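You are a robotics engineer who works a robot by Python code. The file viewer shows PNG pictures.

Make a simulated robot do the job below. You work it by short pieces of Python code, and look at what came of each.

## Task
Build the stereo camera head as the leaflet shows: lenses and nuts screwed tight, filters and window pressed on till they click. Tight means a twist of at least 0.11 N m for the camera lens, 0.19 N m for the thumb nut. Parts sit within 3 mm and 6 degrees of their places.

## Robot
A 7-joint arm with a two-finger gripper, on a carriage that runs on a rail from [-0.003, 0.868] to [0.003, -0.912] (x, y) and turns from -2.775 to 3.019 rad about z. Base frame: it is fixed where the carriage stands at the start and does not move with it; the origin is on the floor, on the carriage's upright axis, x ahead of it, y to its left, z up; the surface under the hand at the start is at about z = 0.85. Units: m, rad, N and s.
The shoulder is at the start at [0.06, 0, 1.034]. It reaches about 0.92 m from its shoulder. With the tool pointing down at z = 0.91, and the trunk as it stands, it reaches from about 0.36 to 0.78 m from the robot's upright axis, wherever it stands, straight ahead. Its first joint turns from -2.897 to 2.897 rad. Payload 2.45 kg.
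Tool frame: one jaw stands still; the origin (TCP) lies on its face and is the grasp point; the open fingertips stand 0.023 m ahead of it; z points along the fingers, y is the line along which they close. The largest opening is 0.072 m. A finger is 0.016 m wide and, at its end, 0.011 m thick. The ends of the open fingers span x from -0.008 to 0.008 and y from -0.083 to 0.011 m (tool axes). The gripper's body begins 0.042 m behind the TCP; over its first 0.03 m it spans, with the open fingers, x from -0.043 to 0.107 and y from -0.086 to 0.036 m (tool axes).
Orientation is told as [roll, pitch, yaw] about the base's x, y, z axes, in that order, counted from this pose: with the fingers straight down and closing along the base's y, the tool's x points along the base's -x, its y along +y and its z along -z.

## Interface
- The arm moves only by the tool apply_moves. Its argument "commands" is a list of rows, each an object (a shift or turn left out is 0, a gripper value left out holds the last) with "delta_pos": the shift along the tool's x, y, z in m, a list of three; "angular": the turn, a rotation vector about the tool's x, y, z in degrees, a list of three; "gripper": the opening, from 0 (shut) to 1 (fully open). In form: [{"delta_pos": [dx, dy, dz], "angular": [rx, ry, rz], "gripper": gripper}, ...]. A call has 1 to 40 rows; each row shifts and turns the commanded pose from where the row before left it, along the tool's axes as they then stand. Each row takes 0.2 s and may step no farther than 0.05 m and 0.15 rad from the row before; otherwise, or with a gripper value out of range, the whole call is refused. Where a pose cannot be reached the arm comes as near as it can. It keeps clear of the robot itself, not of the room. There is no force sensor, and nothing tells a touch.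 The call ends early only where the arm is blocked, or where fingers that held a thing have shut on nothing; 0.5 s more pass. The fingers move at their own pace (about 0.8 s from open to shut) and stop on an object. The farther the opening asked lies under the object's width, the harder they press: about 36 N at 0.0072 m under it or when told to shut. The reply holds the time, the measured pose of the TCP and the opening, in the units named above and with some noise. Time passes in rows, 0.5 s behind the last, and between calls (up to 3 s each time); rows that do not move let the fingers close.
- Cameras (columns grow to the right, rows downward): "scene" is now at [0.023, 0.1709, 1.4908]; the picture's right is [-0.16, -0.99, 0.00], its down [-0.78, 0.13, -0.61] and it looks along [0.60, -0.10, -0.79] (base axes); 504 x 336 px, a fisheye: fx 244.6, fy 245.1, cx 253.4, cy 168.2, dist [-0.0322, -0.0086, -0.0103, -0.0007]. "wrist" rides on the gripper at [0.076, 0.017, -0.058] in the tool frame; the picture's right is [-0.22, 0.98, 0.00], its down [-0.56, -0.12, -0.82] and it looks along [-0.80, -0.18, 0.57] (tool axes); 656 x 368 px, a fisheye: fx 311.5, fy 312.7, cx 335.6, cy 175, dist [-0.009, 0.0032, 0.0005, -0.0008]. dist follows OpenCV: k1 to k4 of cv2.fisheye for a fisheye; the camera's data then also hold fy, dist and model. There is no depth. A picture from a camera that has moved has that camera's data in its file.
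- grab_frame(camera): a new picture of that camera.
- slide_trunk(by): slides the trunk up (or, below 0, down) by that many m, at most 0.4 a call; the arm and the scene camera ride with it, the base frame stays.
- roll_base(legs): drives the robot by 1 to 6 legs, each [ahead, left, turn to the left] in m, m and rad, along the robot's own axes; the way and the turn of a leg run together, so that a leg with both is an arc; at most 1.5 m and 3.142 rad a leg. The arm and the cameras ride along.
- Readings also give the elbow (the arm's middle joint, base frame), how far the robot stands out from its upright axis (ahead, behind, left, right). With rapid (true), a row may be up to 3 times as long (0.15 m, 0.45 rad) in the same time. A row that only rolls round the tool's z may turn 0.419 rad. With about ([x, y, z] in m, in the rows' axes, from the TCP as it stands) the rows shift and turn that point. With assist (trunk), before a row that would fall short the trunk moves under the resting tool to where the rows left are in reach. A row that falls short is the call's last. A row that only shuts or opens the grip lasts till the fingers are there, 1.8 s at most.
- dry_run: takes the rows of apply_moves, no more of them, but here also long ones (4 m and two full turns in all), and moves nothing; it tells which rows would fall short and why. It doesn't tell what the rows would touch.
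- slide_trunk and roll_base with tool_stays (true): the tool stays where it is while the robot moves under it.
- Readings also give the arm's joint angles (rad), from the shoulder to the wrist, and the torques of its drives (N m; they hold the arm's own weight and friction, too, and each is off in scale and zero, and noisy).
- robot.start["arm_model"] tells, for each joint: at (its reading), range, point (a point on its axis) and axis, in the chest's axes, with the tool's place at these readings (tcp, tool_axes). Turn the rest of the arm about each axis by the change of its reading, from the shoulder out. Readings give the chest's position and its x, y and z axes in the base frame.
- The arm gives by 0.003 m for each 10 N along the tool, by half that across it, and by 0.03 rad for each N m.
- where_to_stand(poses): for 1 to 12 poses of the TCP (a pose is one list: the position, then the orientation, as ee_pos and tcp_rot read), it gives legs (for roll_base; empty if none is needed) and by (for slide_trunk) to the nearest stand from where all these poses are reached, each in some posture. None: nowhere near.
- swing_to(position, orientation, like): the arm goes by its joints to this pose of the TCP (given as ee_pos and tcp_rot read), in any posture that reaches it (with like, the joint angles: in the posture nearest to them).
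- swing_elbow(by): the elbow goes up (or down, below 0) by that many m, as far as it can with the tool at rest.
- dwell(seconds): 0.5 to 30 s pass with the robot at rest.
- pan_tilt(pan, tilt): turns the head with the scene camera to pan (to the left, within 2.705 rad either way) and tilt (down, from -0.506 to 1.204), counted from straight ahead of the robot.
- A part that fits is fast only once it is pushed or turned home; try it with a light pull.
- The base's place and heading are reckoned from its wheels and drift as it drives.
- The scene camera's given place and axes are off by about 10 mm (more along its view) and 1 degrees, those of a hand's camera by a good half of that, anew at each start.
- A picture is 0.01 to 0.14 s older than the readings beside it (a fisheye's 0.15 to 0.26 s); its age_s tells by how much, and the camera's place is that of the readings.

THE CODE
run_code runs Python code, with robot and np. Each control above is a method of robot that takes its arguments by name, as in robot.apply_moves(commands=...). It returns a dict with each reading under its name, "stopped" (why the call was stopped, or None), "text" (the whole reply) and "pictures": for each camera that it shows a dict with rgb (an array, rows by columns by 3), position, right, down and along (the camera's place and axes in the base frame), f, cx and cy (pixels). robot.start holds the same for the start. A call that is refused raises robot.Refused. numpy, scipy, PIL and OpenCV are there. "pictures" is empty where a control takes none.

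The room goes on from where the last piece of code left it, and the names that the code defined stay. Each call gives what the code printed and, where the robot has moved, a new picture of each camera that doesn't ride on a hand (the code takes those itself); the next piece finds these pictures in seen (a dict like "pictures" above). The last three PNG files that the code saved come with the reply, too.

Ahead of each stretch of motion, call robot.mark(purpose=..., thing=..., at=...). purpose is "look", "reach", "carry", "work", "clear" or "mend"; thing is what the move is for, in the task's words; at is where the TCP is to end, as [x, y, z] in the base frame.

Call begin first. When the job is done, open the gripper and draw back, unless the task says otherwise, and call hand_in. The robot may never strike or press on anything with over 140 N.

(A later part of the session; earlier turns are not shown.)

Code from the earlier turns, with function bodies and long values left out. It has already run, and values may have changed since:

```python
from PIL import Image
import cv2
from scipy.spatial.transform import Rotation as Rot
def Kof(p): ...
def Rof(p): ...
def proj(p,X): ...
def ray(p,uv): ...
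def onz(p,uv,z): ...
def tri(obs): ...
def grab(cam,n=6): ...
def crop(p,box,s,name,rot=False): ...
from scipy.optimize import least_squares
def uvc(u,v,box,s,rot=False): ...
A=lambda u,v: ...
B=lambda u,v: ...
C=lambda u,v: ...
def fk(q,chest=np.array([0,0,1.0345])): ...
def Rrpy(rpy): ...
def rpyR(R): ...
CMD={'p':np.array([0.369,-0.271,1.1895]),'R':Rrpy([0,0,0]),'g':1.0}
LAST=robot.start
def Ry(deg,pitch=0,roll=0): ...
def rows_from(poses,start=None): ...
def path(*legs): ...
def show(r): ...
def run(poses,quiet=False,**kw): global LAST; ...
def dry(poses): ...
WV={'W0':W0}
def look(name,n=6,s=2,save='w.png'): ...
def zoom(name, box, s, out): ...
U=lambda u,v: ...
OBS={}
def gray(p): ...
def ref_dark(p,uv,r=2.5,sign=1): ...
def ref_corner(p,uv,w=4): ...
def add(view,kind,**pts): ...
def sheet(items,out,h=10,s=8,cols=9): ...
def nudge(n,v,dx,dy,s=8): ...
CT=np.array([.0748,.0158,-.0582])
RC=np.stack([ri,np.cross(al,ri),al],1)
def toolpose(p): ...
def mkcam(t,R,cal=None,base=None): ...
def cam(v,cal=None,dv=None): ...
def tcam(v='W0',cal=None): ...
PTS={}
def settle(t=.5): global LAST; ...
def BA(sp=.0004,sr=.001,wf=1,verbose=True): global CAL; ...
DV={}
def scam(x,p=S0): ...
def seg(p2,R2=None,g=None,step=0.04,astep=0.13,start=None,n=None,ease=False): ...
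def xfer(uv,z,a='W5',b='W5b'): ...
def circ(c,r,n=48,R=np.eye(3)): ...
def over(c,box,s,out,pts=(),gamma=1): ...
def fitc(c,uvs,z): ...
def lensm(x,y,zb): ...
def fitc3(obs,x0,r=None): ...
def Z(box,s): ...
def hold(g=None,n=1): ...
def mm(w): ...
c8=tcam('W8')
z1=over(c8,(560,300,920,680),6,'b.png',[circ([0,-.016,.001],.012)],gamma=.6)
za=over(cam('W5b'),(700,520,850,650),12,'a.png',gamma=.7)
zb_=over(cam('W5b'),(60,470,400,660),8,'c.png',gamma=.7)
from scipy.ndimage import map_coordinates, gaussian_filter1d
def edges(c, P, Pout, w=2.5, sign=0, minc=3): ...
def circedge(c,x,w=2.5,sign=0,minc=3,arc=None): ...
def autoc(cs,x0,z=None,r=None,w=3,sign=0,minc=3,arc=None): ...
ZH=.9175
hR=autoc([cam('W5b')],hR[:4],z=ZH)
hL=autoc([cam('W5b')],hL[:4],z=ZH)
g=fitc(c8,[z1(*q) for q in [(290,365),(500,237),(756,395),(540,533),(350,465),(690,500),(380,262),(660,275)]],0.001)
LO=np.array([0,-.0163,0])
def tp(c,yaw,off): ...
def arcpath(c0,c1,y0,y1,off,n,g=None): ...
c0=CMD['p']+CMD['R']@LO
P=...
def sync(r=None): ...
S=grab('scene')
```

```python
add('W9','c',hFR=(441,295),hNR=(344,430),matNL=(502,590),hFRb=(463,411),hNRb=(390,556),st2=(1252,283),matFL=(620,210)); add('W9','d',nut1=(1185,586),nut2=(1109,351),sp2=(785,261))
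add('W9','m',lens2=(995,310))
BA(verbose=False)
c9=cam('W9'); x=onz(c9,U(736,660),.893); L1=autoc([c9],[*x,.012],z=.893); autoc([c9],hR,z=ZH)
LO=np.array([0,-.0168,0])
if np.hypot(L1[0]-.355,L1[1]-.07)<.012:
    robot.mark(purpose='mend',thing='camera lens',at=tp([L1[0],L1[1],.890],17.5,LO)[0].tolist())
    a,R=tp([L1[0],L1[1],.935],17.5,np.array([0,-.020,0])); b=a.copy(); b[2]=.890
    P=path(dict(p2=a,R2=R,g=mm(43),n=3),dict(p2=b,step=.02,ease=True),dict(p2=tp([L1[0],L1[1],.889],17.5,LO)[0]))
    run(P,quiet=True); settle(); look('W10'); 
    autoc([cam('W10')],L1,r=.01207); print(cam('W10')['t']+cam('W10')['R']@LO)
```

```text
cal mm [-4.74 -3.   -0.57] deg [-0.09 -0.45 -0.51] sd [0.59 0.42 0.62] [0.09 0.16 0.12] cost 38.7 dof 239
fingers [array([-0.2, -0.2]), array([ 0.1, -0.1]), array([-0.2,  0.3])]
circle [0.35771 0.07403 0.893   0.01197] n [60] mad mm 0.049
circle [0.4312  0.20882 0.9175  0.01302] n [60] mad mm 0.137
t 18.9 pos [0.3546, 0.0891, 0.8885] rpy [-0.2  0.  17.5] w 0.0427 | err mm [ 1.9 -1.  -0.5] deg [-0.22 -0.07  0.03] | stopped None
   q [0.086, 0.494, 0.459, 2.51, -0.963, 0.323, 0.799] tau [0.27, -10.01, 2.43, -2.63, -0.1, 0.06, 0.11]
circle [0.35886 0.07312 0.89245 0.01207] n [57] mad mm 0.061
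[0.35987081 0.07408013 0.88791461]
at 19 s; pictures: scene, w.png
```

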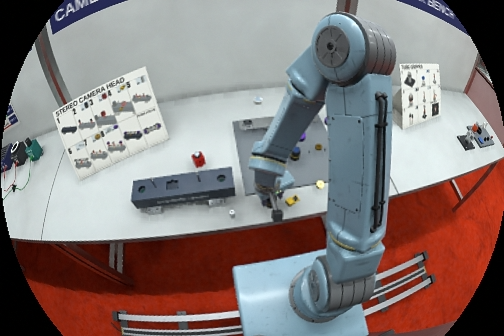

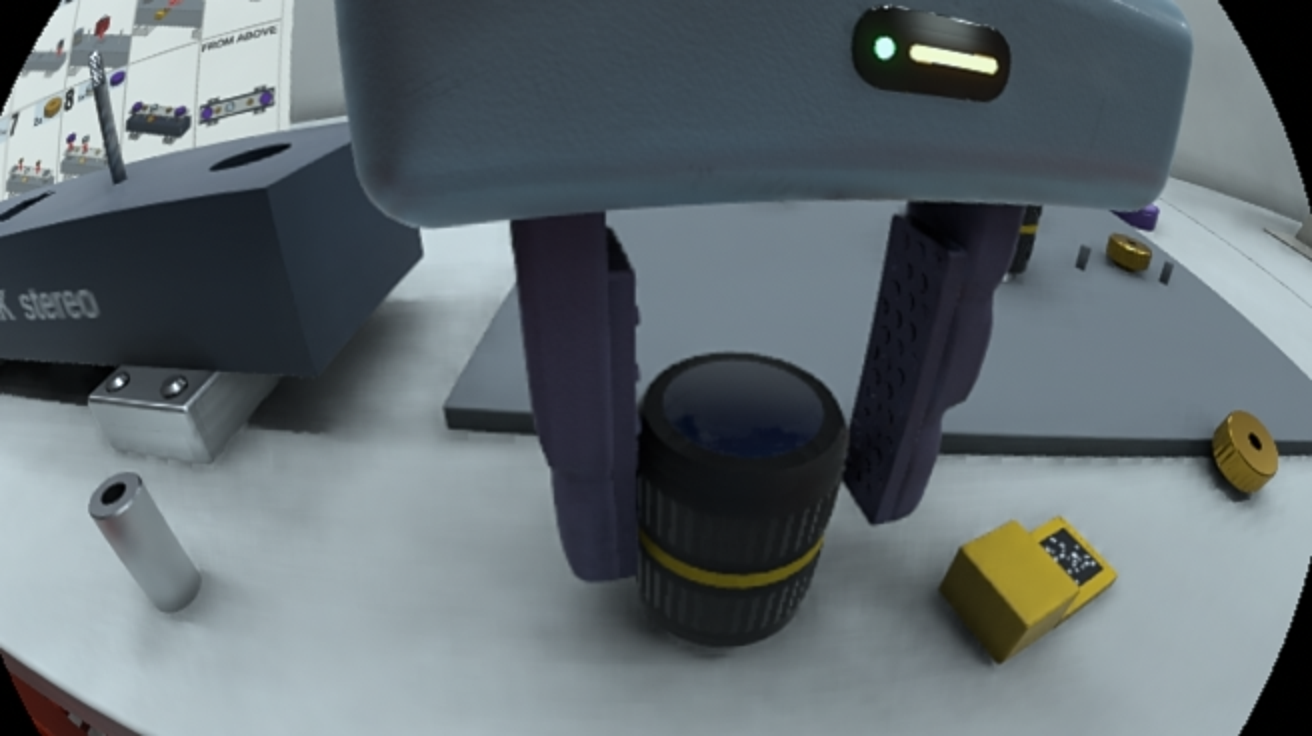

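```python
P=seg(CMD['p']+[-.001,-.001,0.0005]); P+=[(P[-1][0],P[-1][1],0.)]
run(P); 
c0=CMD['p']+CMD['R']@LO
robot.mark(purpose='carry',thing='camera lens',at=tp([.4307,.2083,.957],200,LO)[0].tolist())
P=arcpath(c0,c0+[0,0,.03],17.5,17.5,LO,3)+arcpath(c0+[0,0,.03],[.375,.095,.985],17.5,55,LO,5)+arcpath([.375,.095,.985],[.4307,.2083,.998],55,200,LO,18)
run(P,quiet=True); settle(); look('W11'); print(cam('W11')['t'])
z1=over(cam('W11'),(560,500,900,736),7,'b.png',[circ([.4307,.2083,ZH],.013)],gamma=.6)
```

```text
t 19.7 pos [0.3535, 0.0884, 0.8881] rpy [-0.2 -0.1 17.5] w 0.0314 | err mm [ 1.8 -0.7 -1.4] deg [-0.2  -0.12  0.03] | stopped None
   q [0.082, 0.49, 0.452, 2.517, -0.967, 0.316, 0.805] tau [-0.1, -10.18, 2.38, -2.49, -0.18, 0.06, 0.2]
t 26.1 pos [0.4385, 0.192, 0.9979] rpy [-1.000e-01  1.000e-01 -1.599e+02] w 0.0314 | err mm [ 2.1 -0.5 -0.1] deg [ 0.13 -0.01  0.09] | stopped None
   q [0.433, 0.791, 1.328, 2.058, -1.253, 1.258, -2.491] tau [0.36, -11.83, 9.64, -4.6, 0.03, -0.15, 0.12]
[0.43858157 0.191747   0.99599972]
at 26 s; pictures: scene, w.png, b.png
```

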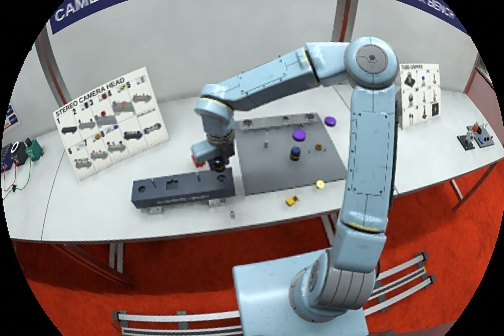

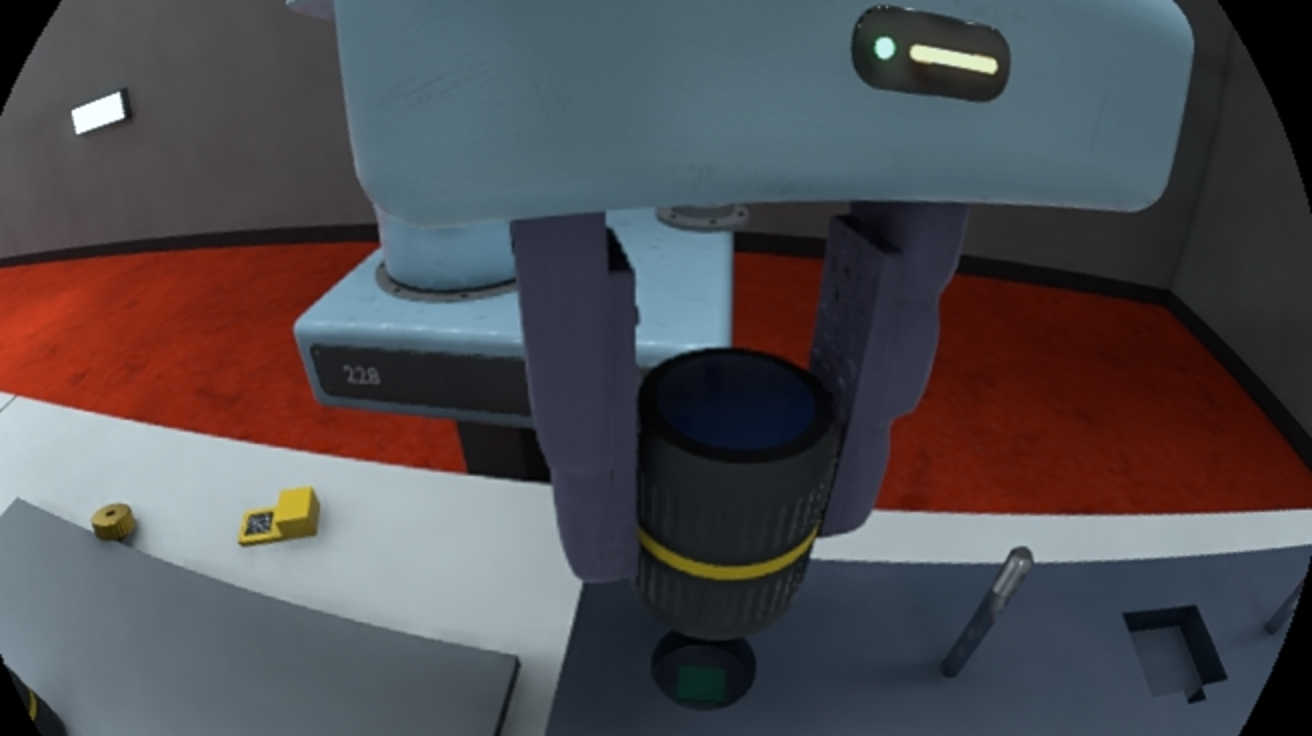

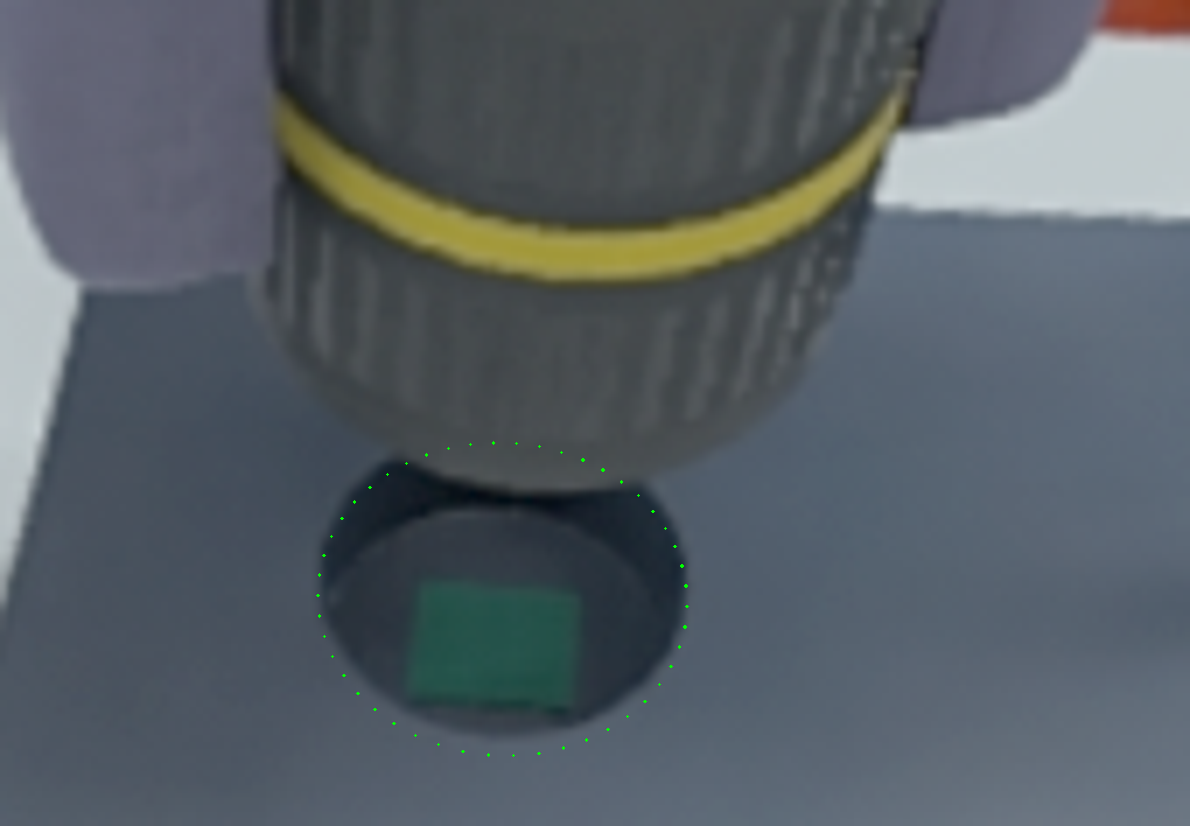

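```python
RDP={'W5b':[0.3838,0.2494,1.019],'W6':[0.3527,0.0913,0.945],'W7':[0.3541,0.0901,0.8955],'W8':[0.3549,0.0869,0.8936],'W9':[0.3593,0.0969,0.9507],'W10':[0.3546,0.0891,0.8885],'W11':LAST['ee_pos'],'W0':robot.start['ee_pos']}
for v in RDP:
    t,R=toolpose(WV[v]); print(v,np.round((t-RDP[v])*1e3,2),np.round(np.degrees(rpyR(R)),2),np.round(DV.get(v,np.zeros(6))[:3]*1e3,2)); WV[v]['ee']=np.array(RDP[v])
print(fk(LAST['joint angles'],np.array(LAST['chest position']))[0],LAST['chest position'],LAST['chest axes'])
def addc(n,v,x,**k):
    c=cam(v); y=autoc([c],x,**k); OBS.setdefault(n,{})[v]=proj(c,y[:3]); return y
for v in ['W5b','W6','W7','W9','W10']: addc('cR',v,hR,z=ZH)
addc('cR','W11',hR+[-.0015,0,0,0],z=ZH,arc=[(240,150)],minc=1.5)
add('W11','c',matNR=(17,497),pNR=(1122,613),pNL=(1196,605),pFL=(1227,679),matNL=(521,664)); add('W11','d',nut1=(110,513))
add('W5b','c',pFL=zb_(858,344),pFR=zb_(1210,357),pNL=zb_(752,613)); add('W5b','m',pNR=zb_(1133,645))
add('W10','c',hNR=(266,189),matNL=(447,428),st2=(1262,228)); add('W10','d',nut1=(1255,441)); add('W9','m',sp1=(248,688)); add('W10','m',sp1=(114,493)); add('W7','m',sp1=(81,643))
sheet([(n+' '+v,WV[v],uv) for n in OBS for v,uv in OBS[n].items() if v in('W9','W10','W11') or n[0]=='p'],'a.png')
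BA()
```

```text
W5b [-0.86  0.21 -0.02] [-0.06  0.03  7.93] [0.32 0.13 0.35]
W6 [ 0.23  0.12 -0.27] [-0.07 -0.01  0.07] [ 0.11 -0.09  0.02]
W7 [ 0.94 -0.19 -0.5 ] [-0.06  0.09  0.13] [-0.02 -0.17 -0.22]
W8 [ 0.5   0.12 -0.4 ] [-0.09  0.1   0.01] [0. 0. 0.]
W9 [ 0.66 -0.31 -0.4 ] [-0.29 -0.09 17.51] [-0.49  0.02 -0.19]
W10 [ 0.23  1.   -0.65] [-0.22 -0.07 17.48] [0. 0. 0.]
W11 [ 0.08 -0.25 -1.9 ] [-1.2000e-01  2.0000e-02 -1.6005e+02] [0. 0. 0.]
W0 [ 0.45  0.4  -0.03] [-0.03 -0.05  0.02] [0.05 0.18 0.03]
[0.43701183 0.19086492 0.9971337 ] [-0.0007, -0.0009, 1.0348] [[1.0, 0.0, 0.0], [0.0, 1.0, 0.0], [0.0, 0.0, 1.0]]
circle [0.43093 0.20804 0.9175  0.01315] n [60] mad mm 0.084
circle [0.43118 0.20906 0.9175  0.01298] n [60] mad mm 0.128
circle [0.43122 0.20871 0.9175  0.01299] n [60] mad mm 0.248
circle [0.4312  0.20882 0.9175  0.01302] n [60] mad mm 0.137
circle [0.43153 0.20938 0.9175  0.01299] n [60] mad mm 0.245
circle [0.42922 0.20822 0.9175  0.013  ] n [44] mad mm 0.051
cal mm [-4.34 -2.66 -1.33] deg [-0.09 -0.31 -0.51] sd [0.33 0.3  0.42] [0.05 0.1  0.1 ] cost 51.3 dof 268
fingers [array([ 0.3, -0.2]), array([ 0.8, -0. ]), array([-0.8,  0.7])]
holeL [0.6955 0.0252 0.8732] res [0.3, 0.2, 0.0, 0.3, 0.3]
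holeR [ 0.6964 -0.1127  0.8732] res [0.0, 0.0]
sp2 [0.5824 0.0423 0.8865] res [0.2, 0.0, 0.2, 0.0, 0.3]
nut2 [ 0.5443 -0.1447  0.8702] res [0.1, 0.1, 0.3, 0.1, 0.1]
matFR [ 0.7431 -0.2145  0.8549] res [0.0, 0.0]
stB [0.8772 0.4654 0.8497] res [0.2, 0.1, 0.2]
win [0.8567 0.0187 0.8643] res [0.1, 0.2, 0.2]
f1 [ 0.6129 -0.0907  0.8692] res [0.4, 0.4, 0.1]
matFL [0.7382 0.1455 0.8563] res [0.5, 0.2, 0.1, 0.4]
hFR [0.467  0.1739 0.9181] res [0.2, 0.3, 0.2, 0.3, 0.4, 0.1, 0.5]
red [0.5531 0.2809 0.8997] res [0.0, 0.1, 0.1, 0.1]
hFL [0.4646 0.493  0.9186] res [0.3, 0.0, 0.2]
st2 [ 0.7888 -0.5618  0.8512] res [0.3, 0.3, 0.2, 0.0]
lfBR [0.6955 0.399  0.8517] res [0.1, 0.1]
hNR [0.3928 0.1734 0.918 ] res [0.5, 0.8, 0.1, 0.3, 0.4]
matNL [0.4003 0.1429 0.8491] res [0.2, 0.7, 0.2, 0.2, 0.6, 0.1]
matNR [ 0.4028 -0.215   0.8562] res [0.0, 0.1, 0.1]
nut1 [ 0.3912 -0.0975  0.864 ] res [0.2, 0.1, 0.2, 0.2, 0.0, 0.2]
lens2 [ 0.5161 -0.0452  0.9011] res [0.0, 0.2, 0.1, 0.4, 0.4]
hFRb [0.468  0.174  0.8683] res [0.1, 0.4, 0.4]
hNRb [0.3957 0.1755 0.8655] res [0.3, 0.7, 0.4]
yNL [0.3575 0.0277 0.8501] res [0.1, 0.2]
yNR [0.3375 0.0194 0.8513] res [0.1, 0.1]
cR [0.4296 0.2084 0.9182] res [0.1, 0.5, 0.1, 0.1, 0.2, 0.2]
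pNR [0.4137 0.3395 0.9184] res [0.0, 0.0]
pNL [0.4133 0.3762 0.9186] res [0.3, 0.3]
pFL [0.4437 0.3764 0.9185] res [0.0, 0.0]
sp1 [0.3354 0.191  0.8782] res [0.3, 0.2, 0.1]
W0 [0.14 0.27 0.07] [ 0.02 -0.   -0.  ]
W1 [ 0.05 -6.19  0.55] [ 0.02  0.08 -0.07]
W10 [-0.33 -0.22  0.07] [ 0.    0.   -0.03]
W11 [0.17 0.06 0.98] [ 0.01 -0.01  0.01]
W2 [-0.45 -5.48 -0.01] [0.03 0.03 0.1 ]
W3 [-6.21 -4.87  0.26] [ 0.02  0.11 -0.03]
W4 [1.36 2.66 1.2 ] [ 0.32 -0.16  0.5 ]
W5b [ 0.33 -0.03 -0.04] [ 0.   -0.04  0.05]
W6 [ 0.17 -0.12 -0.16] [ 0.    0.03 -0.01]
W7 [-0.15 -0.19 -0.19] [-0.02 -0.01 -0.03]
W9 [-0.33  0.3  -0.44] [-0.01  0.   -0.02]
at 26 s; pictures: a.png
```

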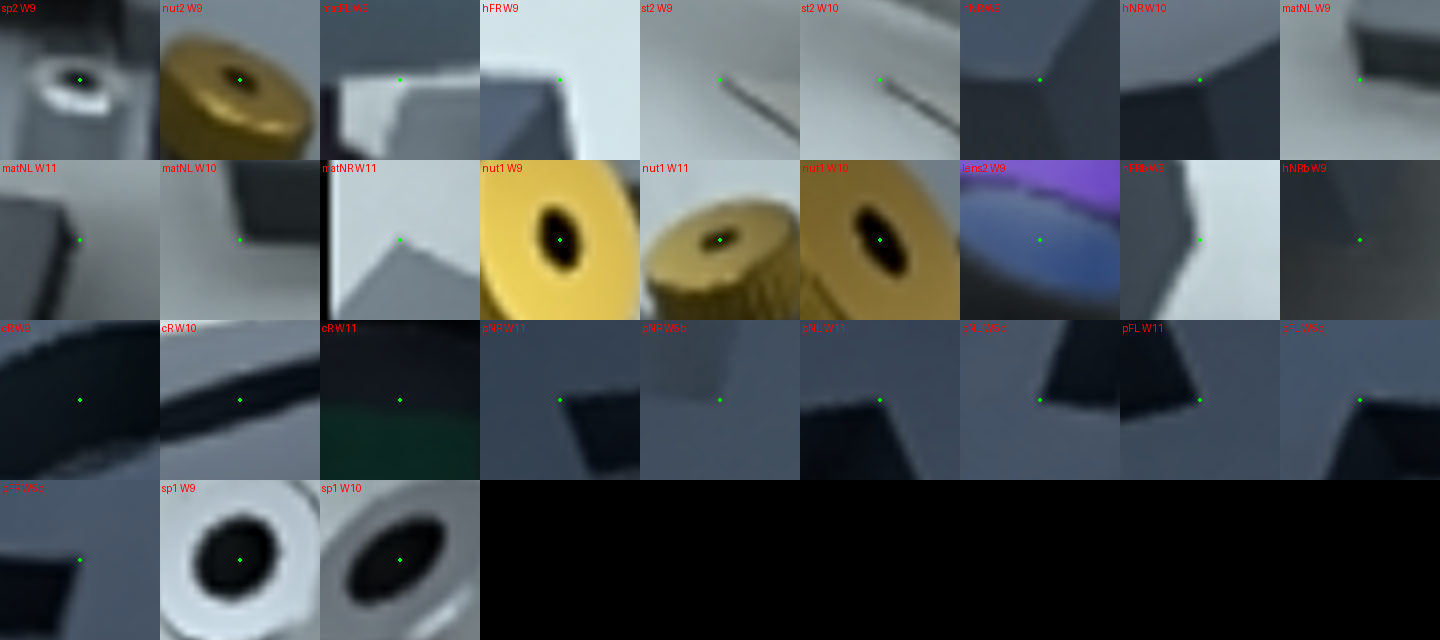

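```python
OBS['matFL'].pop('W9'); OBS.pop('hNRb'); nudge('matNL','W11',-2,-8)
def toolpose(p):
    R=Rot.from_matrix(Rof(p)@RC.T).as_matrix(); t=p['position']-R@CT
    if 'ee' in p: t=(t+p['ee'])/2
    if 'eR' in p: R=Rot.from_matrix(np.array([R,p['eR']])).mean().as_matrix()
    return t,R
def look(name,n=5,s=2,save='w.png'):
    p=grab('wrist',n); p['cmd']=dict(CMD); p['w']=LAST['grip_width']; p['ee']=np.array(LAST['ee_pos']); p['eR']=Rrpy(LAST['tcp_rot']); WV[name]=p; DV.pop(name,None)
    if save: Image.fromarray(p['rgb']).resize((656*s,368*s),Image.BICUBIC).rotate(180).save(save)
    return p
BA(sp=.0003,wf=.7,verbose=False)
for n in ['cR','hFR','hNR','hFL','pNR','pNL','pFL','matNL','yNL']: print(n,PTS[n].round(4))
def gmask(v,uv,held=True):
    # True where the gripper (and what it holds) may hide the scene
    x=(655-uv[:,0])*2; y=(367-uv[:,1])*2
    w=WV[v].get('w',.072); xr=(655-proj(tcam(v),np.array([.01,-w-.02,-.03]))[0])*2; xl=(655-proj(tcam(v),np.array([-.008,-w,.023]))[0])*2
    return ((y<240)&(x>325))|((x>500)&(x<650)&(y<592))|((x>xl-10)&(x<xr+10)&(y<560))|((x>620)&(x<xr)&(y<660)&held)|(y>730)|(np.hypot(x-640,y-384)>665)
HM=np.array([.429,.3335,0.005,.9183,.037,.16,.0253,.0152,.0183,.1255,.013])
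def HF(h=None):
    h=HM if h is None else h
    return lambda P:np.asarray(P,float)@Rot.from_euler('z',h[2]).as_matrix().T+np.array([h[0],h[1],h[3]])
def hmodel(h=None,parts=('rim','pocket','R','L')):
    h=HM if h is None else h; P=[];N=[]
    def rect(cy,a,b,n1,n2,gap=0):
        for s in (-1,1):
            for y in np.linspace(-b,b,n2+2)[1:-1]:
                if s<0 or abs(y)>gap: P.append([s*a,cy+y,0]);N.append([s,0,0])
            for x in np.linspace(-a,a,n1+2)[1:-1]: P.append([x,cy+s*b,0]);N.append([0,s,0])
    if 'rim' in parts: rect(0,h[4],h[5],24,60)
    if 'pocket' in parts: rect(h[6],h[7],h[8],10,12,.006)
    for k,s in (('R',-1),('L',1)):
        if k in parts:
            for a in np.arange(24)*np.pi/12: P.append([h[10]*np.cos(a),s*h[9]+h[10]*np.sin(a),0]);N.append([np.cos(a),np.sin(a),0])
    P=np.array(P);N=np.array(N); T=HF(h); return T(P),T(P+N*2e-4)
def lineedges(c,P,Po,w,T=None,minc=2.5):
    # search along the picture normal of the edge
    T=np.cross(Po-P,[0,0,1.]) if T is None else T
    uv=proj(c,P); t=proj(c,P+T)-uv; t/=np.linalg.norm(t,axis=1)[:,None]; n=np.c_[-t[:,1],t[:,0]]
    ts=np.arange(-w,w+.01,.1); S=uv[:,None]+ts[None,:,None]*n[:,None]; im=c['rgb'].astype(float)
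    V=np.stack([map_coordinates(im[...,k],[S[...,1],S[...,0]],order=3,mode='nearest') for k in range(3)],-1)
    M=np.linalg.norm(gaussian_filter1d(V,4,axis=1,order=1,mode='nearest')*10,axis=-1)/1.732; j=M.argmax(1)
    ok=(j>2)&(j<len(ts)-3)&(M.max(1)>minc)&(uv[:,0]>3)&(uv[:,0]<652)&(uv[:,1]>3)&(uv[:,1]<364)
    return uv+ts[j][:,None]*n,n,ok
views=['W5b','W6','W7','W9','W10','W11','W2','W4']
for w in (3,1.5):
    P,Po=hmodel(); E=[]
    for v in views:
        uv,n,ok=lineedges(cam(v),P,Po,w); ok&=~gmask(v,uv,v=='W11'); E.append((cam(v),uv,n,ok))
    s=least_squares(lambda h:np.concatenate([((proj(c,hmodel(h)[0])-uv)*n).sum(1)[ok] for c,uv,n,ok in E]),HM,loss='cauchy',f_scale=.4,x_scale=1e-3); HM=s.x
print(HM.round(5),np.median(abs(s.fun)),len(s.fun))
HP=['rim','pocket','R','L']
def loc(v,held=True,parts=None,excl=None,out=None):
    P,Po=hmodel(parts=parts or HP); dv=np.zeros(6)
    for w in (3.5,1.8):
        uv,n,ok=lineedges(cam(v,dv=dv),P,Po,w); ok&=~gmask(v,uv,held)
        if excl is not None: ok&=~excl((655-uv[:,0])*2,(367-uv[:,1])*2)
        def f(d):
            e=((proj(cam(v,dv=d),P)-uv)*n).sum(1)[ok]; e=np.sign(e)*.35*np.sqrt(np.log1p((e/.35)**2))
            return np.r_[e/.9,d[:3]/.0004,d[3:]/.0007]
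        s=least_squares(f,dv,x_scale=1e-3); dv=s.x
    DV[v]=dv; c=cam(v)
    print('loc',v,'n',ok.sum(),'mad',round(float(np.median(abs(s.fun[:-6]))),2),'dv',np.round(dv[:3]*1e3,2),'t',c['t'].round(4),'t-cmd',np.round((c['t']-WV[v]['cmd']['p'])*1e3,2))
    if out: over(c,(0,0,1312,736),2,out,[P[ok]])
    return c
c=loc('W11')
g=autoc([tcam('W11')],[*onz(tcam('W11'),U(736,402),-.004),.012],r=.012,minc=1.5)
print(HF()([0,-HM[9],0]),c['t']+c['R']@g[:3])
```

```text
cal mm [-4.41 -2.44 -1.59] deg [-0.12 -0.24 -0.42] sd [0.32 0.29 0.51] [0.05 0.09 0.09] cost 43.7 dof 263
fingers [array([ 0.3, -0.2]), array([0.9, 0. ]), array([-1.2,  0.6])]
cR [0.4297 0.2084 0.9185]
hFR [0.467  0.1738 0.9184]
hNR [0.3928 0.1735 0.9184]
hFL [0.4653 0.4932 0.9186]
pNR [0.414  0.3396 0.9187]
pNL [0.4136 0.3762 0.9189]
pFL [0.444  0.3763 0.9188]
matNL [0.3999 0.1428 0.8498]
yNL [0.3573 0.0276 0.8502]
[0.42901 0.33345 0.00523 0.91857 0.03722 0.16003 0.02481 0.01526 0.01842
 0.12505 0.01294] 0.18975990980410248 1019
loc W11 n 96 mad 0.11 dv [-0.04  0.08  0.24] t [0.4385 0.1919 0.9972] t-cmd [ 2.05 -0.56 -0.81]
circle [ 8.000e-05 -1.636e-02 -5.350e-03  1.200e-02] n [60] mad mm 0.047
[0.42965974 0.20839908 0.91856562] [0.43299256 0.20734859 1.00257733]
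at 26 s; pictures: none, as the robot has not moved
```

```python
LO=np.array([0.0001,-.0163,0]); HRc=HF()([0,-.125,0]); HLc=HF()([0,.125,0]); ZH=HM[3]
run(seg(CMD['p']+[-.0028,.0009,-.0385],step=.015,ease=True),quiet=True); settle(); look('W12')
c=loc('W12',parts=['rim','pocket','L']); print(((c['t']+c['R']@(LO+[0,0,.038]))-HRc).round(4))
```

```text
t 27.6 pos [0.4345, 0.1933, 0.9578] rpy [-1.000e-01  1.000e-01 -1.599e+02] w 0.0314 | err mm [ 0.9 -0.1 -1.7] deg [ 0.13 -0.01  0.09] | stopped None
   q [0.386, 0.838, 1.255, 2.103, -1.314, 1.175, -2.391] tau [-0.08, -11.59, 9.97, -4.06, 0.01, -0.18, 0.14]
loc W12 n 71 mad 0.2 dv [-0.14  0.54  0.44] t [0.4355 0.1934 0.9588] t-cmd [ 1.87  0.02 -0.67]
[0.0004 0.0004 0.0023]
at 28 s; pictures: scene, w.png
```

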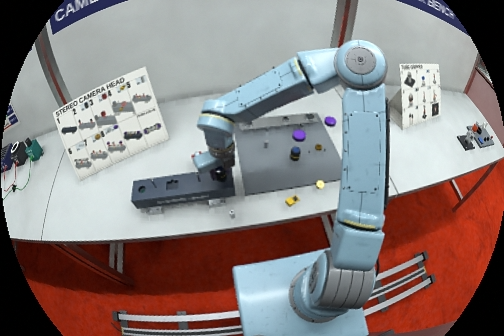

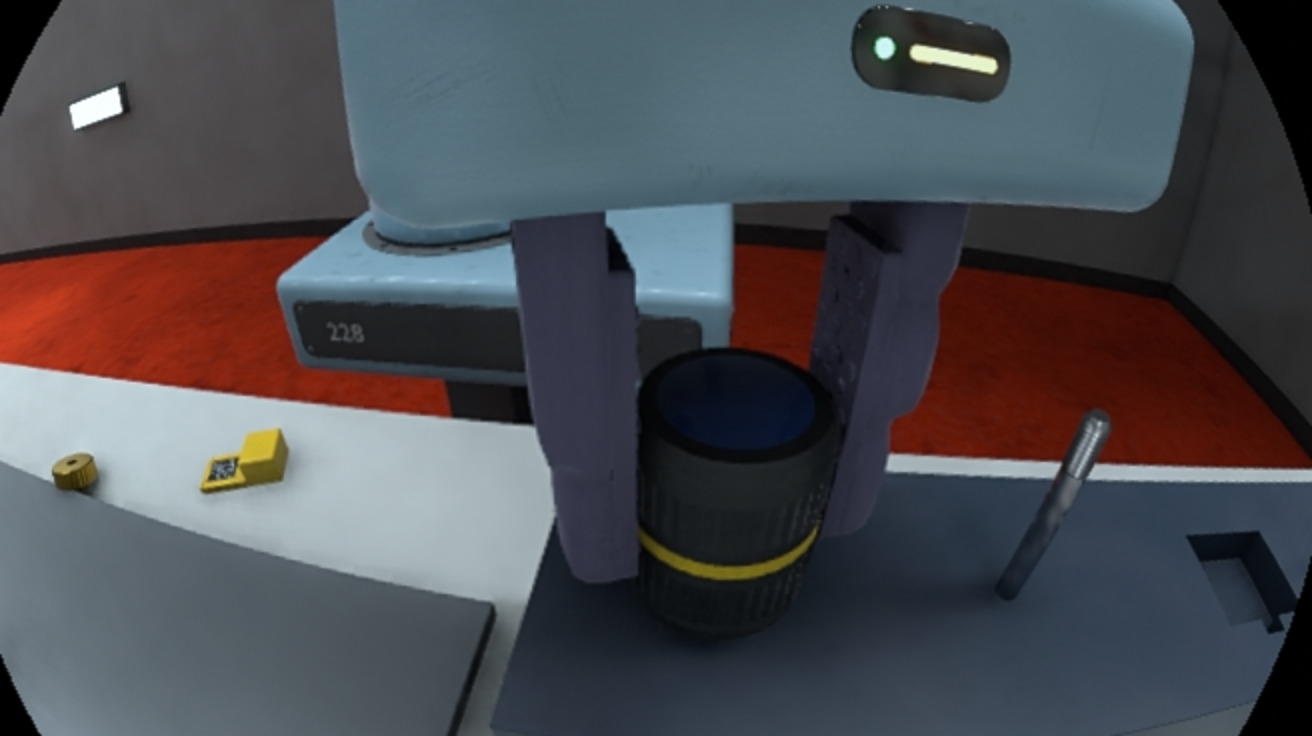

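```python
def jac(q):
    p0,Ra,_=fk(q); J=np.zeros((6,7))
    for i in range(7):
        q2=np.array(q,float); q2[i]+=1e-5; p,R,_=fk(q2); J[:3,i]=(p-p0)/1e-5; J[3:,i]=Rot.from_matrix(R@Ra.T).as_rotvec()/1e-5
    return J
def force(ref,r=None):
    r=LAST if r is None else r
    J=jac(r['joint angles'])[:3]; d=np.array(r['joint torques'])-ref['joint torques']; w=1/np.array([.5,.5,.3,.3,.1,.1,.05])
    return np.round(np.linalg.lstsq(J.T*w[:,None],d*w,rcond=None)[0],1)
REF=LAST
robot.mark(purpose='work',thing='camera lens',at=(CMD['p']+[0,0,-.009]).tolist())
run(seg(CMD['p']+[-.0001,-.0003,-.007],step=.0025)); print('F',force(REF)); print(LAST['text'])
```

```text
t 28.4 pos [0.4332, 0.1937, 0.9563] rpy [-1.000e-01  1.000e-01 -1.599e+02] w 0.0314 | err mm [-0.3  0.6  3.8] deg [ 0.13 -0.01  0.09] | stopped None
   q [0.382, 0.841, 1.248, 2.107, -1.319, 1.166, -2.384] tau [-0.28, -9.34, 6.38, -2.46, -0.02, -0.87, 0.26]
F [  1.8   2.6 -14.8]
time_s: 28.4
ee_pos: [0.4332, 0.1937, 0.9563]
tcp_rot: [-0.002, 0.001, -2.791]
grip_width: 0.0314
joint angles: [0.382, 0.841, 1.248, 2.107, -1.319, 1.166, -2.384]
joint torques: [-0.28, -9.34, 6.38, -2.46, -0.02, -0.87, 0.26]
elbow: [0.3611, -0.0791, 1.2986]
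joints allow a turn about the tool's z of: [6.283, -0.524]
trunk travel left (down, up): [-0.517, 0.073]
robot x, y, heading: [-0.0, -0.0018, -0.001]
stands out: [0.54, 0.228, 1.079, 1.122]
chest position: [-0.0011, -0.0012, 1.0351]
chest axes: [[1.0, -0.0001, 0.0004], [0.0001, 1.0, 0.0003], [-0.0004, -0.0003, 1.0]]
head pan, tilt: [-0.162, 0.911]
at 28 s; pictures: scene
```

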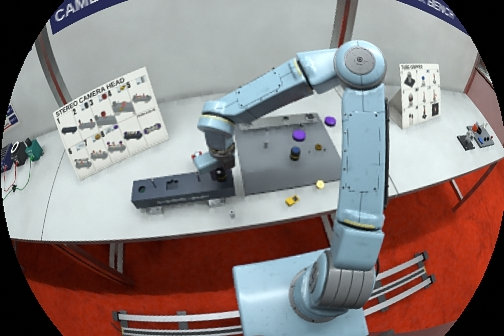

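```python
YAW=200.
def cen(off): return CMD['p']+CMD['R']@off
def turn(dy,off,c1=None,dz=0,rate=15,g=None,quiet=False):
    global YAW
    c0=cen(off); c1=c0.copy() if c1 is None else np.r_[c1[:2],c0[2] if len(c1)<3 else c1[2]]; c1[2]+=dz
    P=arcpath(c0,c1,YAW,YAW+dy,off,max(1,int(np.ceil(abs(dy)/rate))),g); YAW+=dy
    return run(P,quiet=quiet)
turn(-90,LO,[.4290,.2084],dz=.0005); print('F',force(REF))
settle(); look('W13'); c=loc('W13',parts=['rim','pocket','L']); g=autoc([tcam('W13')],g,r=.012,minc=1.5); print(((c['t']+c['R']@(g[:3]+[0,0,.0433]))-HRc).round(4))
```

```text
Traceback (most recent call last):
  File "code29", line 9, in <module>
    turn(-90,LO,[.4290,.2084],dz=.0005); print('F',force(REF))
    ~~~~^^^^^^^^^^^^^^^^^^^^^^^^^^^^^^^
  File "code29", line 8, in turn
    return run(P,quiet=quiet)
  File "code4", line 35, in run
    r=robot.apply_moves(commands=rows_from(ch),**kw); LAST=r
Refused: row 1 steps farther than a row can; nothing moved
at 28 s; pictures: scene
```

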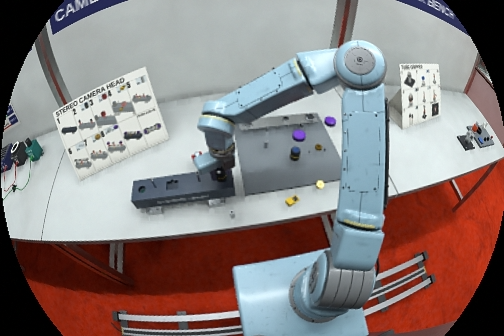

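```python
YAW=200.
def turn(dy,off,c1=None,dz=0,rate=8.4,g=None,quiet=False,**kw):
    global YAW
    c0=cen(off); c1=c0.copy() if c1 is None else np.r_[c1[:2],c0[2] if len(c1)<3 else c1[2]]; c1[2]+=dz
    P=arcpath(c0,c1,YAW,YAW+dy,off,max(1,int(np.ceil(abs(dy)/rate))),g)
    r=run(P,quiet=quiet,**kw); YAW+=dy; return r
turn(-90,LO,[.4290,.2084],dz=.0005); print('F',force(REF))
settle(); look('W13'); c=loc('W13',parts=['rim','pocket','L']); g=autoc([tcam('W13')],g,r=.012,minc=1.5); print(((c['t']+c['R']@(g[:3]+[0,0,.0433]))-HRc).round(4))
```

```text
t 31.2 pos [0.4143, 0.2043, 0.9558] rpy [-2.000e-01 -1.000e-01  1.103e+02] w 0.0314 | err mm [0.7 1.4 2.8] deg [ 0.11 -0.14  0.29] | stopped None
   q [0.295, 0.714, 1.122, 2.15, -1.162, 1.004, -0.803] tau [1.0, -9.97, 3.47, -2.61, -0.3, 0.76, 0.16]
F [  2.9  -7.8 -11.7]
t 31.7 pos [0.4142, 0.2043, 0.9558] rpy [-3.000e-01 -1.000e-01  1.103e+02] w 0.0314 | err mm [0.6 1.4 2.8] deg [ 0.15 -0.25  0.29] | stopped None
   q [0.295, 0.716, 1.122, 2.15, -1.164, 1.002, -0.801] tau [0.38, -9.48, 3.67, -2.49, 0.0, 0.86, 0.09]
loc W13 n 14 mad 0.2 dv [ 0.27 -0.44 -0.31] t [0.4142 0.203  0.9555] t-cmd [0.52 0.03 2.46]
circle [-0.00029 -0.01659 -0.00497  0.012  ] n [60] mad mm 0.065
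[ 0.0002  0.0006 -0.0013]
at 32 s; pictures: scene, w.png
```

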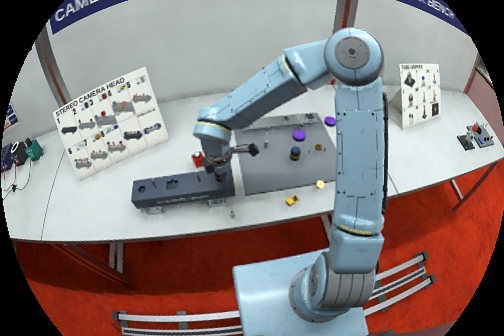

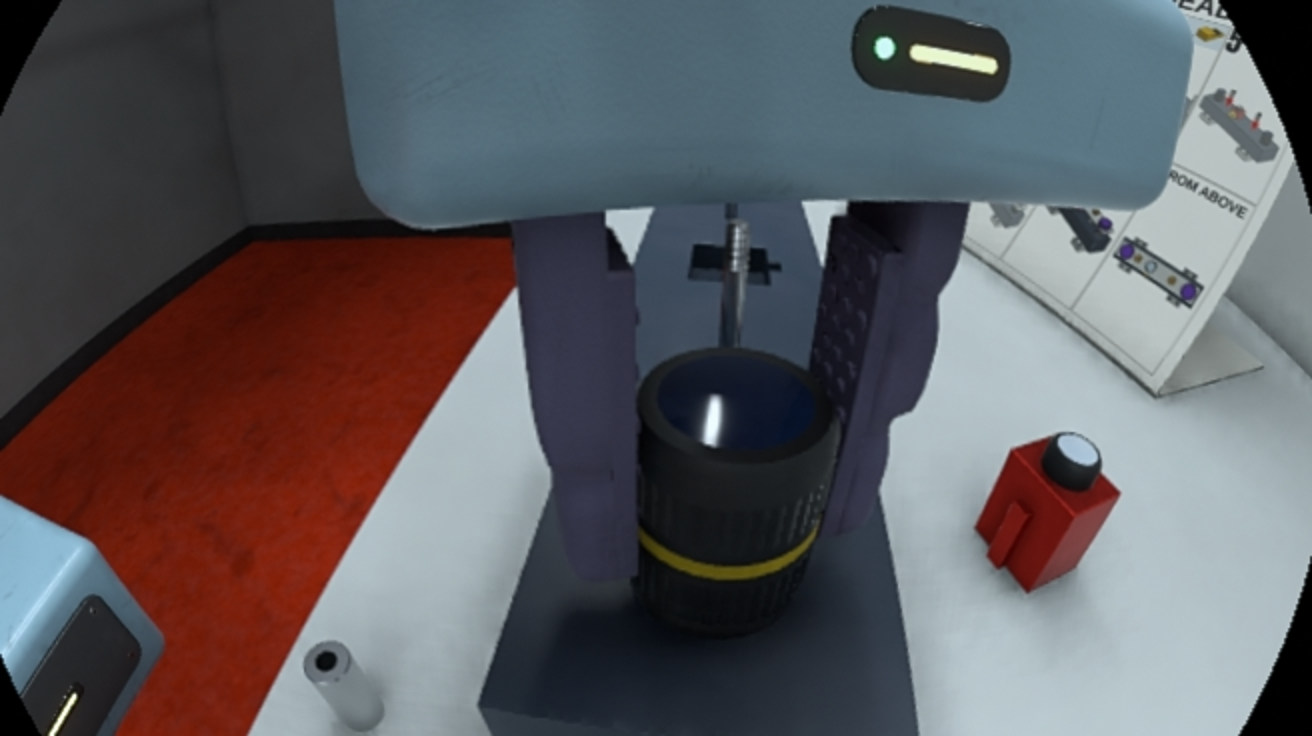

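```python
turn(-100,LO,[.4290,.2087],dz=-.0003); print('F',force(REF))
if LAST['joint torques'][6]<.35:
    turn(-95,LO,dz=-.0005); print('F',force(REF))
settle(); look('W14'); c=loc('W14',parts=['rim','pocket','L']); g=autoc([tcam('W14')],g,r=.012,minc=1.5); print(((c['t']+c['R']@(g[:3]+[0,0,.0433]))-HRc).round(4)); print(LAST["joints allow a turn about the tool's z of"])
```

```text
t 34.4 pos [0.4276, 0.2241, 0.956] rpy [-0.2 -0.1 10.5] w 0.0314 | err mm [ 1.3 -0.7  3.3] deg [-0.21 -0.15  0.54] | stopped None
   q [0.052, 0.592, 0.801, 2.073, -0.869, 0.86, 0.752] tau [-1.48, -9.79, 4.76, -3.12, 0.29, -0.43, 0.17]
F [  2.9  -1.5 -11.3]
t 37.1 pos [0.4441, 0.2082, 0.9561] rpy [ -0.2  -0.2 -84.5] w 0.0314 | err mm [-1.1 -1.8  3.9] deg [-0.19  0.21  0.49] | stopped None
   q [-0.175, 0.508, 0.419, 2.044, -0.527, 0.766, 2.086] tau [-0.88, -10.12, 2.99, -5.27, 0.24, -1.03, 0.21]
F [ 7.8 -3.1 -7.5]
t 37.6 pos [0.4441, 0.2082, 0.956] rpy [ -0.2  -0.2 -84.6] w 0.0314 | err mm [-1.1 -1.8  3.8] deg [-0.19  0.21  0.37] | stopped None
   q [-0.175, 0.508, 0.419, 2.044, -0.527, 0.766, 2.086] tau [-0.79, -10.15, 3.18, -5.3, 0.13, -1.41, 0.3]
loc W14 n 8 mad 0.42 dv [-0.11 -0.   -0.11] t [0.4458 0.2089 0.9559] t-cmd [ 0.52 -1.1   3.72]
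circle [-0.00035 -0.01658 -0.00496  0.012  ] n [60] mad mm 0.063
[-0.0005 -0.0015 -0.0009]
Traceback (most recent call last):
  File "code31", line 5, in <module>
    settle(); look('W14'); c=loc('W14',parts=['rim','pocket','L']); g=autoc([tcam('W14')],g,r=.012,minc=1.5); print(((c['t']+c['R']@(g[:3]+[0,0,.0433]))-HRc).round(4)); print(LAST["joints allow a turn about the tool's z of"])
                                                                                                                                                                               ~~~~^^^^^^^^^^^^^^^^^^^^^^^^^^^^^^^^^^^^^^^^^^^^^
KeyError: "joints allow a turn about the tool's z of"
at 38 s; pictures: scene, w.png
```

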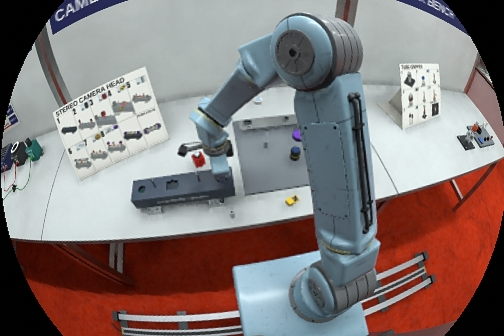

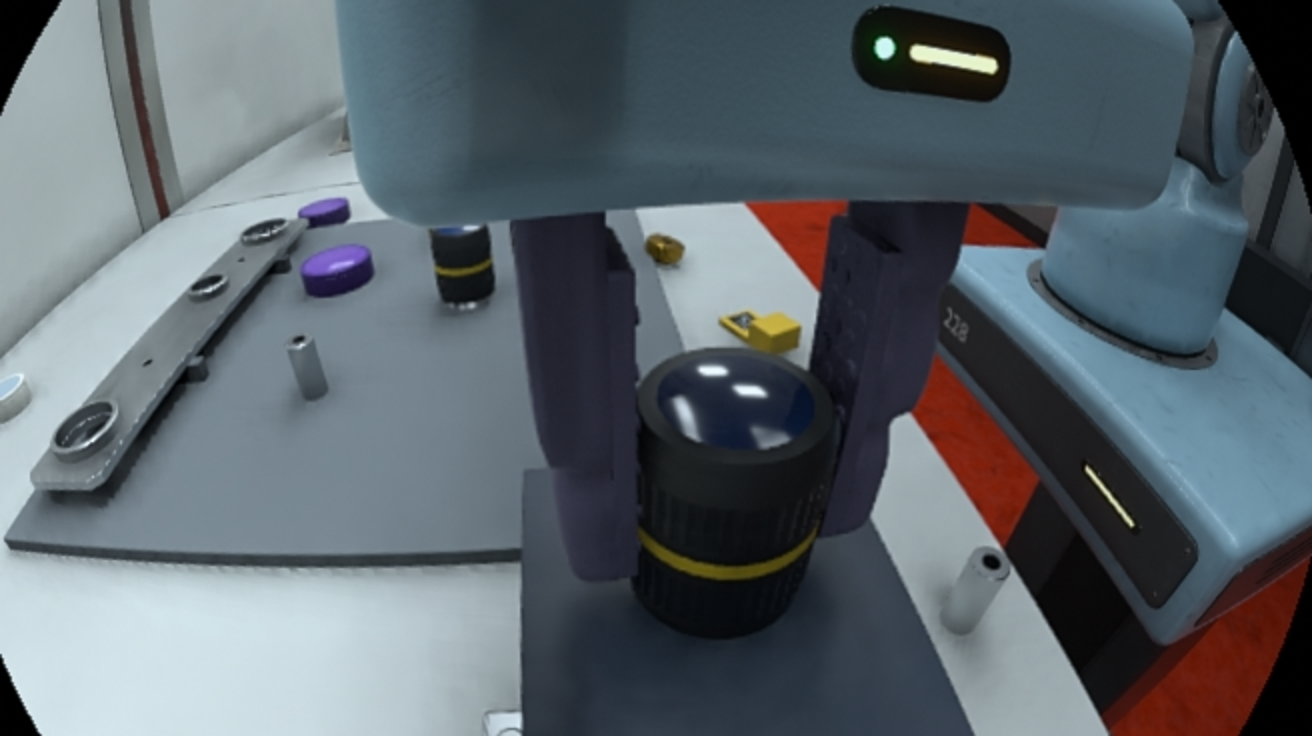

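```python
add('W14','d',sp1=(991,562),sp2=(299,339),holeL=(147,362),holeR=(241,260)); add('W14','c',hFR=(524,470),matFL=(4,540))
add('W13','c',hNR=(478,707),lfBR=(1158,396),stB=(1263,367)); add('W13','m',sp1=(325,661),red=(1077,449))
add('W12','c',pNR=(1185,535),pNL=(1259,531),matNL=(497,613),hFR=(490,727)); add('W12','d',nut1=(72,463))
OBS['sp1']['W14']=ref_dark(WV['W14'],U(991,562),6);OBS['sp1']['W13']=ref_dark(WV['W13'],U(325,661),7)
sheet([(n+' '+v,WV[v],uv) for n in OBS for v,uv in OBS[n].items() if v in('W12','W13','W14')],'a.png')
BA(sp=.0003,wf=.7,verbose=False)
for n in ['cR','hFR','hNR','sp1','lens2','matNL','matFL','matNR']: print(n,PTS[n].round(4),[round(float(np.linalg.norm(proj(cam(v),PTS[n])-uv)),1) for v,uv in OBS[n].items()])
for v in ['W12','W13','W14']:
    c=cam(v); g=autoc([tcam(v)],g,r=.012,minc=1.5); print(v,(DV[v][:3]*1e3).round(2),(c['t']+c['R']@g[:3]-PTS['cR']).round(4))
L2=PTS['lens2']
def lensm(x,y,zt): return [circ([x,y,zt-.045],.0125),circ([x,y,zt-.037],.016),circ([x,y,zt-.019],.016),circ([x,y,zt],.012)]
over(cam('W9'),(920,280,1050,430),14,'b.png',lensm(*L2),gamma=.6)
over(cam('W7'),(800,190,910,270),14,'c.png',lensm(*L2),gamma=.6)
```

```text
cal mm [-4.03 -2.74 -1.55] deg [-0.14 -0.34 -0.46] sd [0.22 0.21 0.49] [0.03 0.06 0.08] cost 65.4 dof 295
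fingers [array([ 0.9, -0.1]), array([1.5, 0.1]), array([-0.4,  0.9])]
cR [0.4297 0.2083 0.9188] [0.5, 0.3, 0.1, 0.2, 0.1, 0.3]
hFR [0.4671 0.1736 0.9187] [0.3, 0.2, 0.1, 0.5, 0.5, 0.4, 0.2, 0.1, 0.3]
hNR [0.3926 0.1733 0.9186] [0.7, 0.8, 0.1, 0.4, 0.3, 0.0]
sp1 [0.3351 0.191  0.8789] [0.2, 0.3, 0.0, 0.2, 0.1]
lens2 [ 0.5157 -0.0456  0.9016] [0.1, 0.2, 0.1, 0.3, 0.5]
matNL [0.4    0.1428 0.8498] [0.3, 0.9, 0.2, 0.1, 0.6, 0.3, 0.6]
matFL [0.739  0.1446 0.8565] [0.2, 0.3, 0.1, 0.2]
matNR [ 0.4024 -0.2162  0.8562] [0.0, 0.1, 0.1]
circle [ 0.00043 -0.01654 -0.00548  0.012  ] n [60] mad mm 0.045
W12 [-0.28  0.29  0.53] [0.0004 0.0005 0.0456]
circle [ 2.000e-05 -1.679e-02 -5.090e-03  1.200e-02] n [60] mad mm 0.064
W13 [ 0.15 -0.3  -0.13] [0.0001 0.0006 0.042 ]
circle [-2.000e-05 -1.677e-02 -5.090e-03  1.200e-02] n [60] mad mm 0.071
W14 [ 0.11  0.26 -0.8 ] [-0.0004 -0.0008  0.0416]
at 38 s; pictures: a.png, b.png, c.png
```

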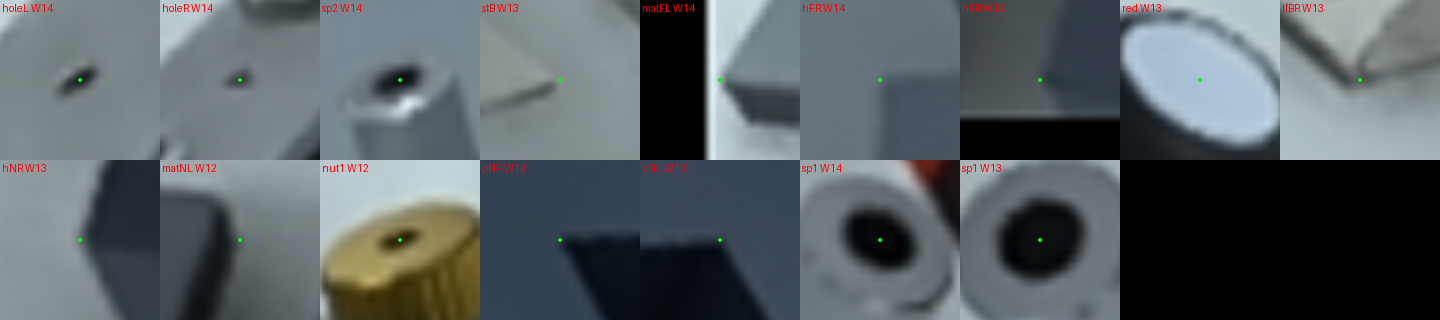

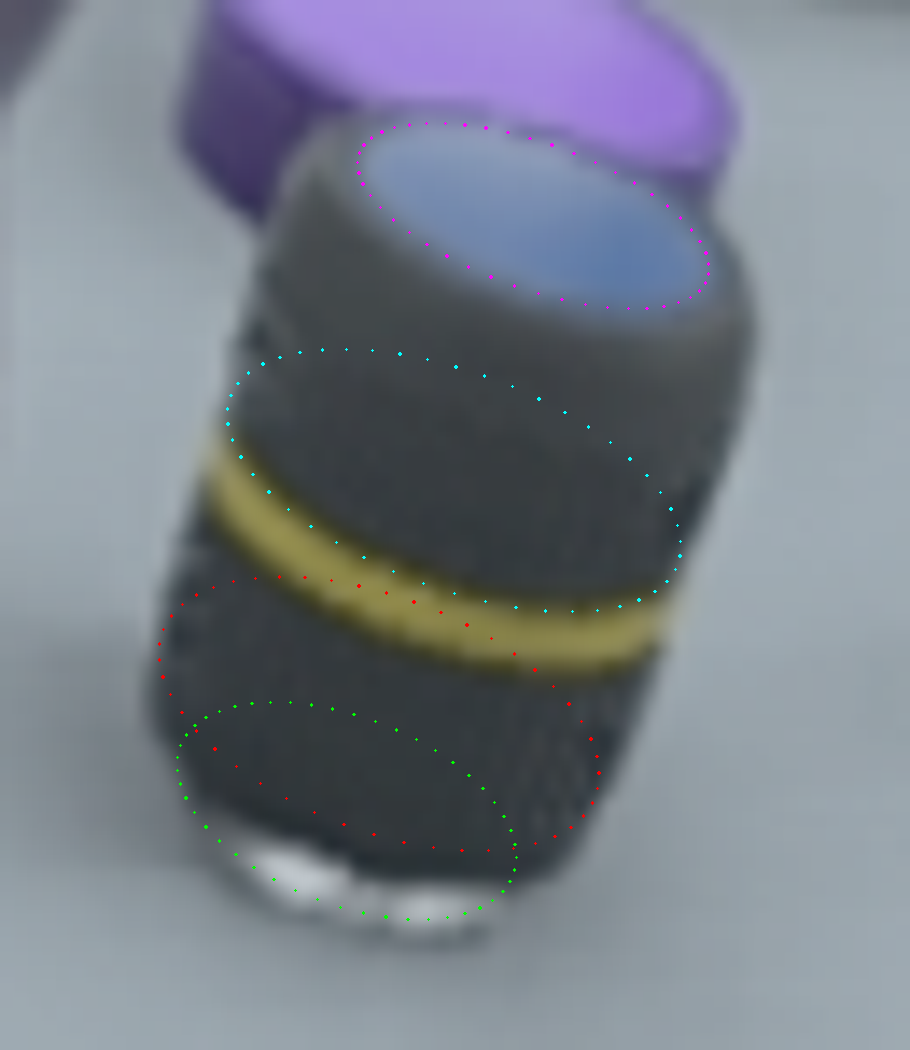

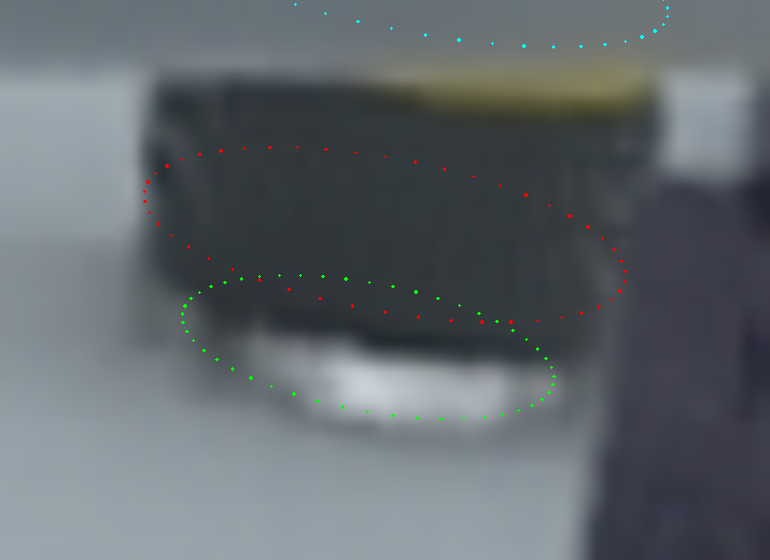

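```python
def unwrap(v,cx=0.0,cy=-.0166,r=.0162,z0=-.006,z1=.036,a0=-70,a1=110):
    a,z=np.meshgrid(np.radians(np.linspace(a1,a0,900)),np.linspace(z0,z1,210))
    m=proj(tcam(v),np.stack([cx+r*np.cos(a),cy+r*np.sin(a),z],-1)).astype(np.float32)
    return cv2.remap(WV[v]['rgb'],m[...,0],m[...,1],cv2.INTER_CUBIC)
ims=[unwrap(v) for v in ['W11','W12','W13','W14']]
Image.fromarray(np.vstack([np.clip(i*(110/np.median(i)),0,255).astype(np.uint8) for i in ims])).save('a.png')
print(LAST['text'])
S=grab('scene',10); crop(S,(170,130,260,220),11,'b.png')
```

```text
time_s: 37.6
ee_pos: [0.4441, 0.2082, 0.956]
tcp_rot: [-0.004, -0.003, -1.477]
grip_width: 0.0314
joint angles: [-0.175, 0.508, 0.419, 2.044, -0.527, 0.766, 2.086]
joint torques: [-0.79, -10.15, 3.18, -5.3, 0.13, -1.41, 0.3]
elbow: [0.2827, 0.0553, 1.3747]
trunk travel left (down, up): [-0.517, 0.073]
robot x, y, heading: [-0.0, -0.0018, -0.001]
stands out: [0.509, 0.228, 1.079, 1.122]
chest position: [0.0004, 0.0003, 1.0344]
chest axes: [[1.0, 0.0, 0.0006], [0.0, 1.0, 0.0005], [-0.0006, -0.0005, 1.0]]
head pan, tilt: [-0.162, 0.911]
at 38 s; pictures: a.png, b.png
```

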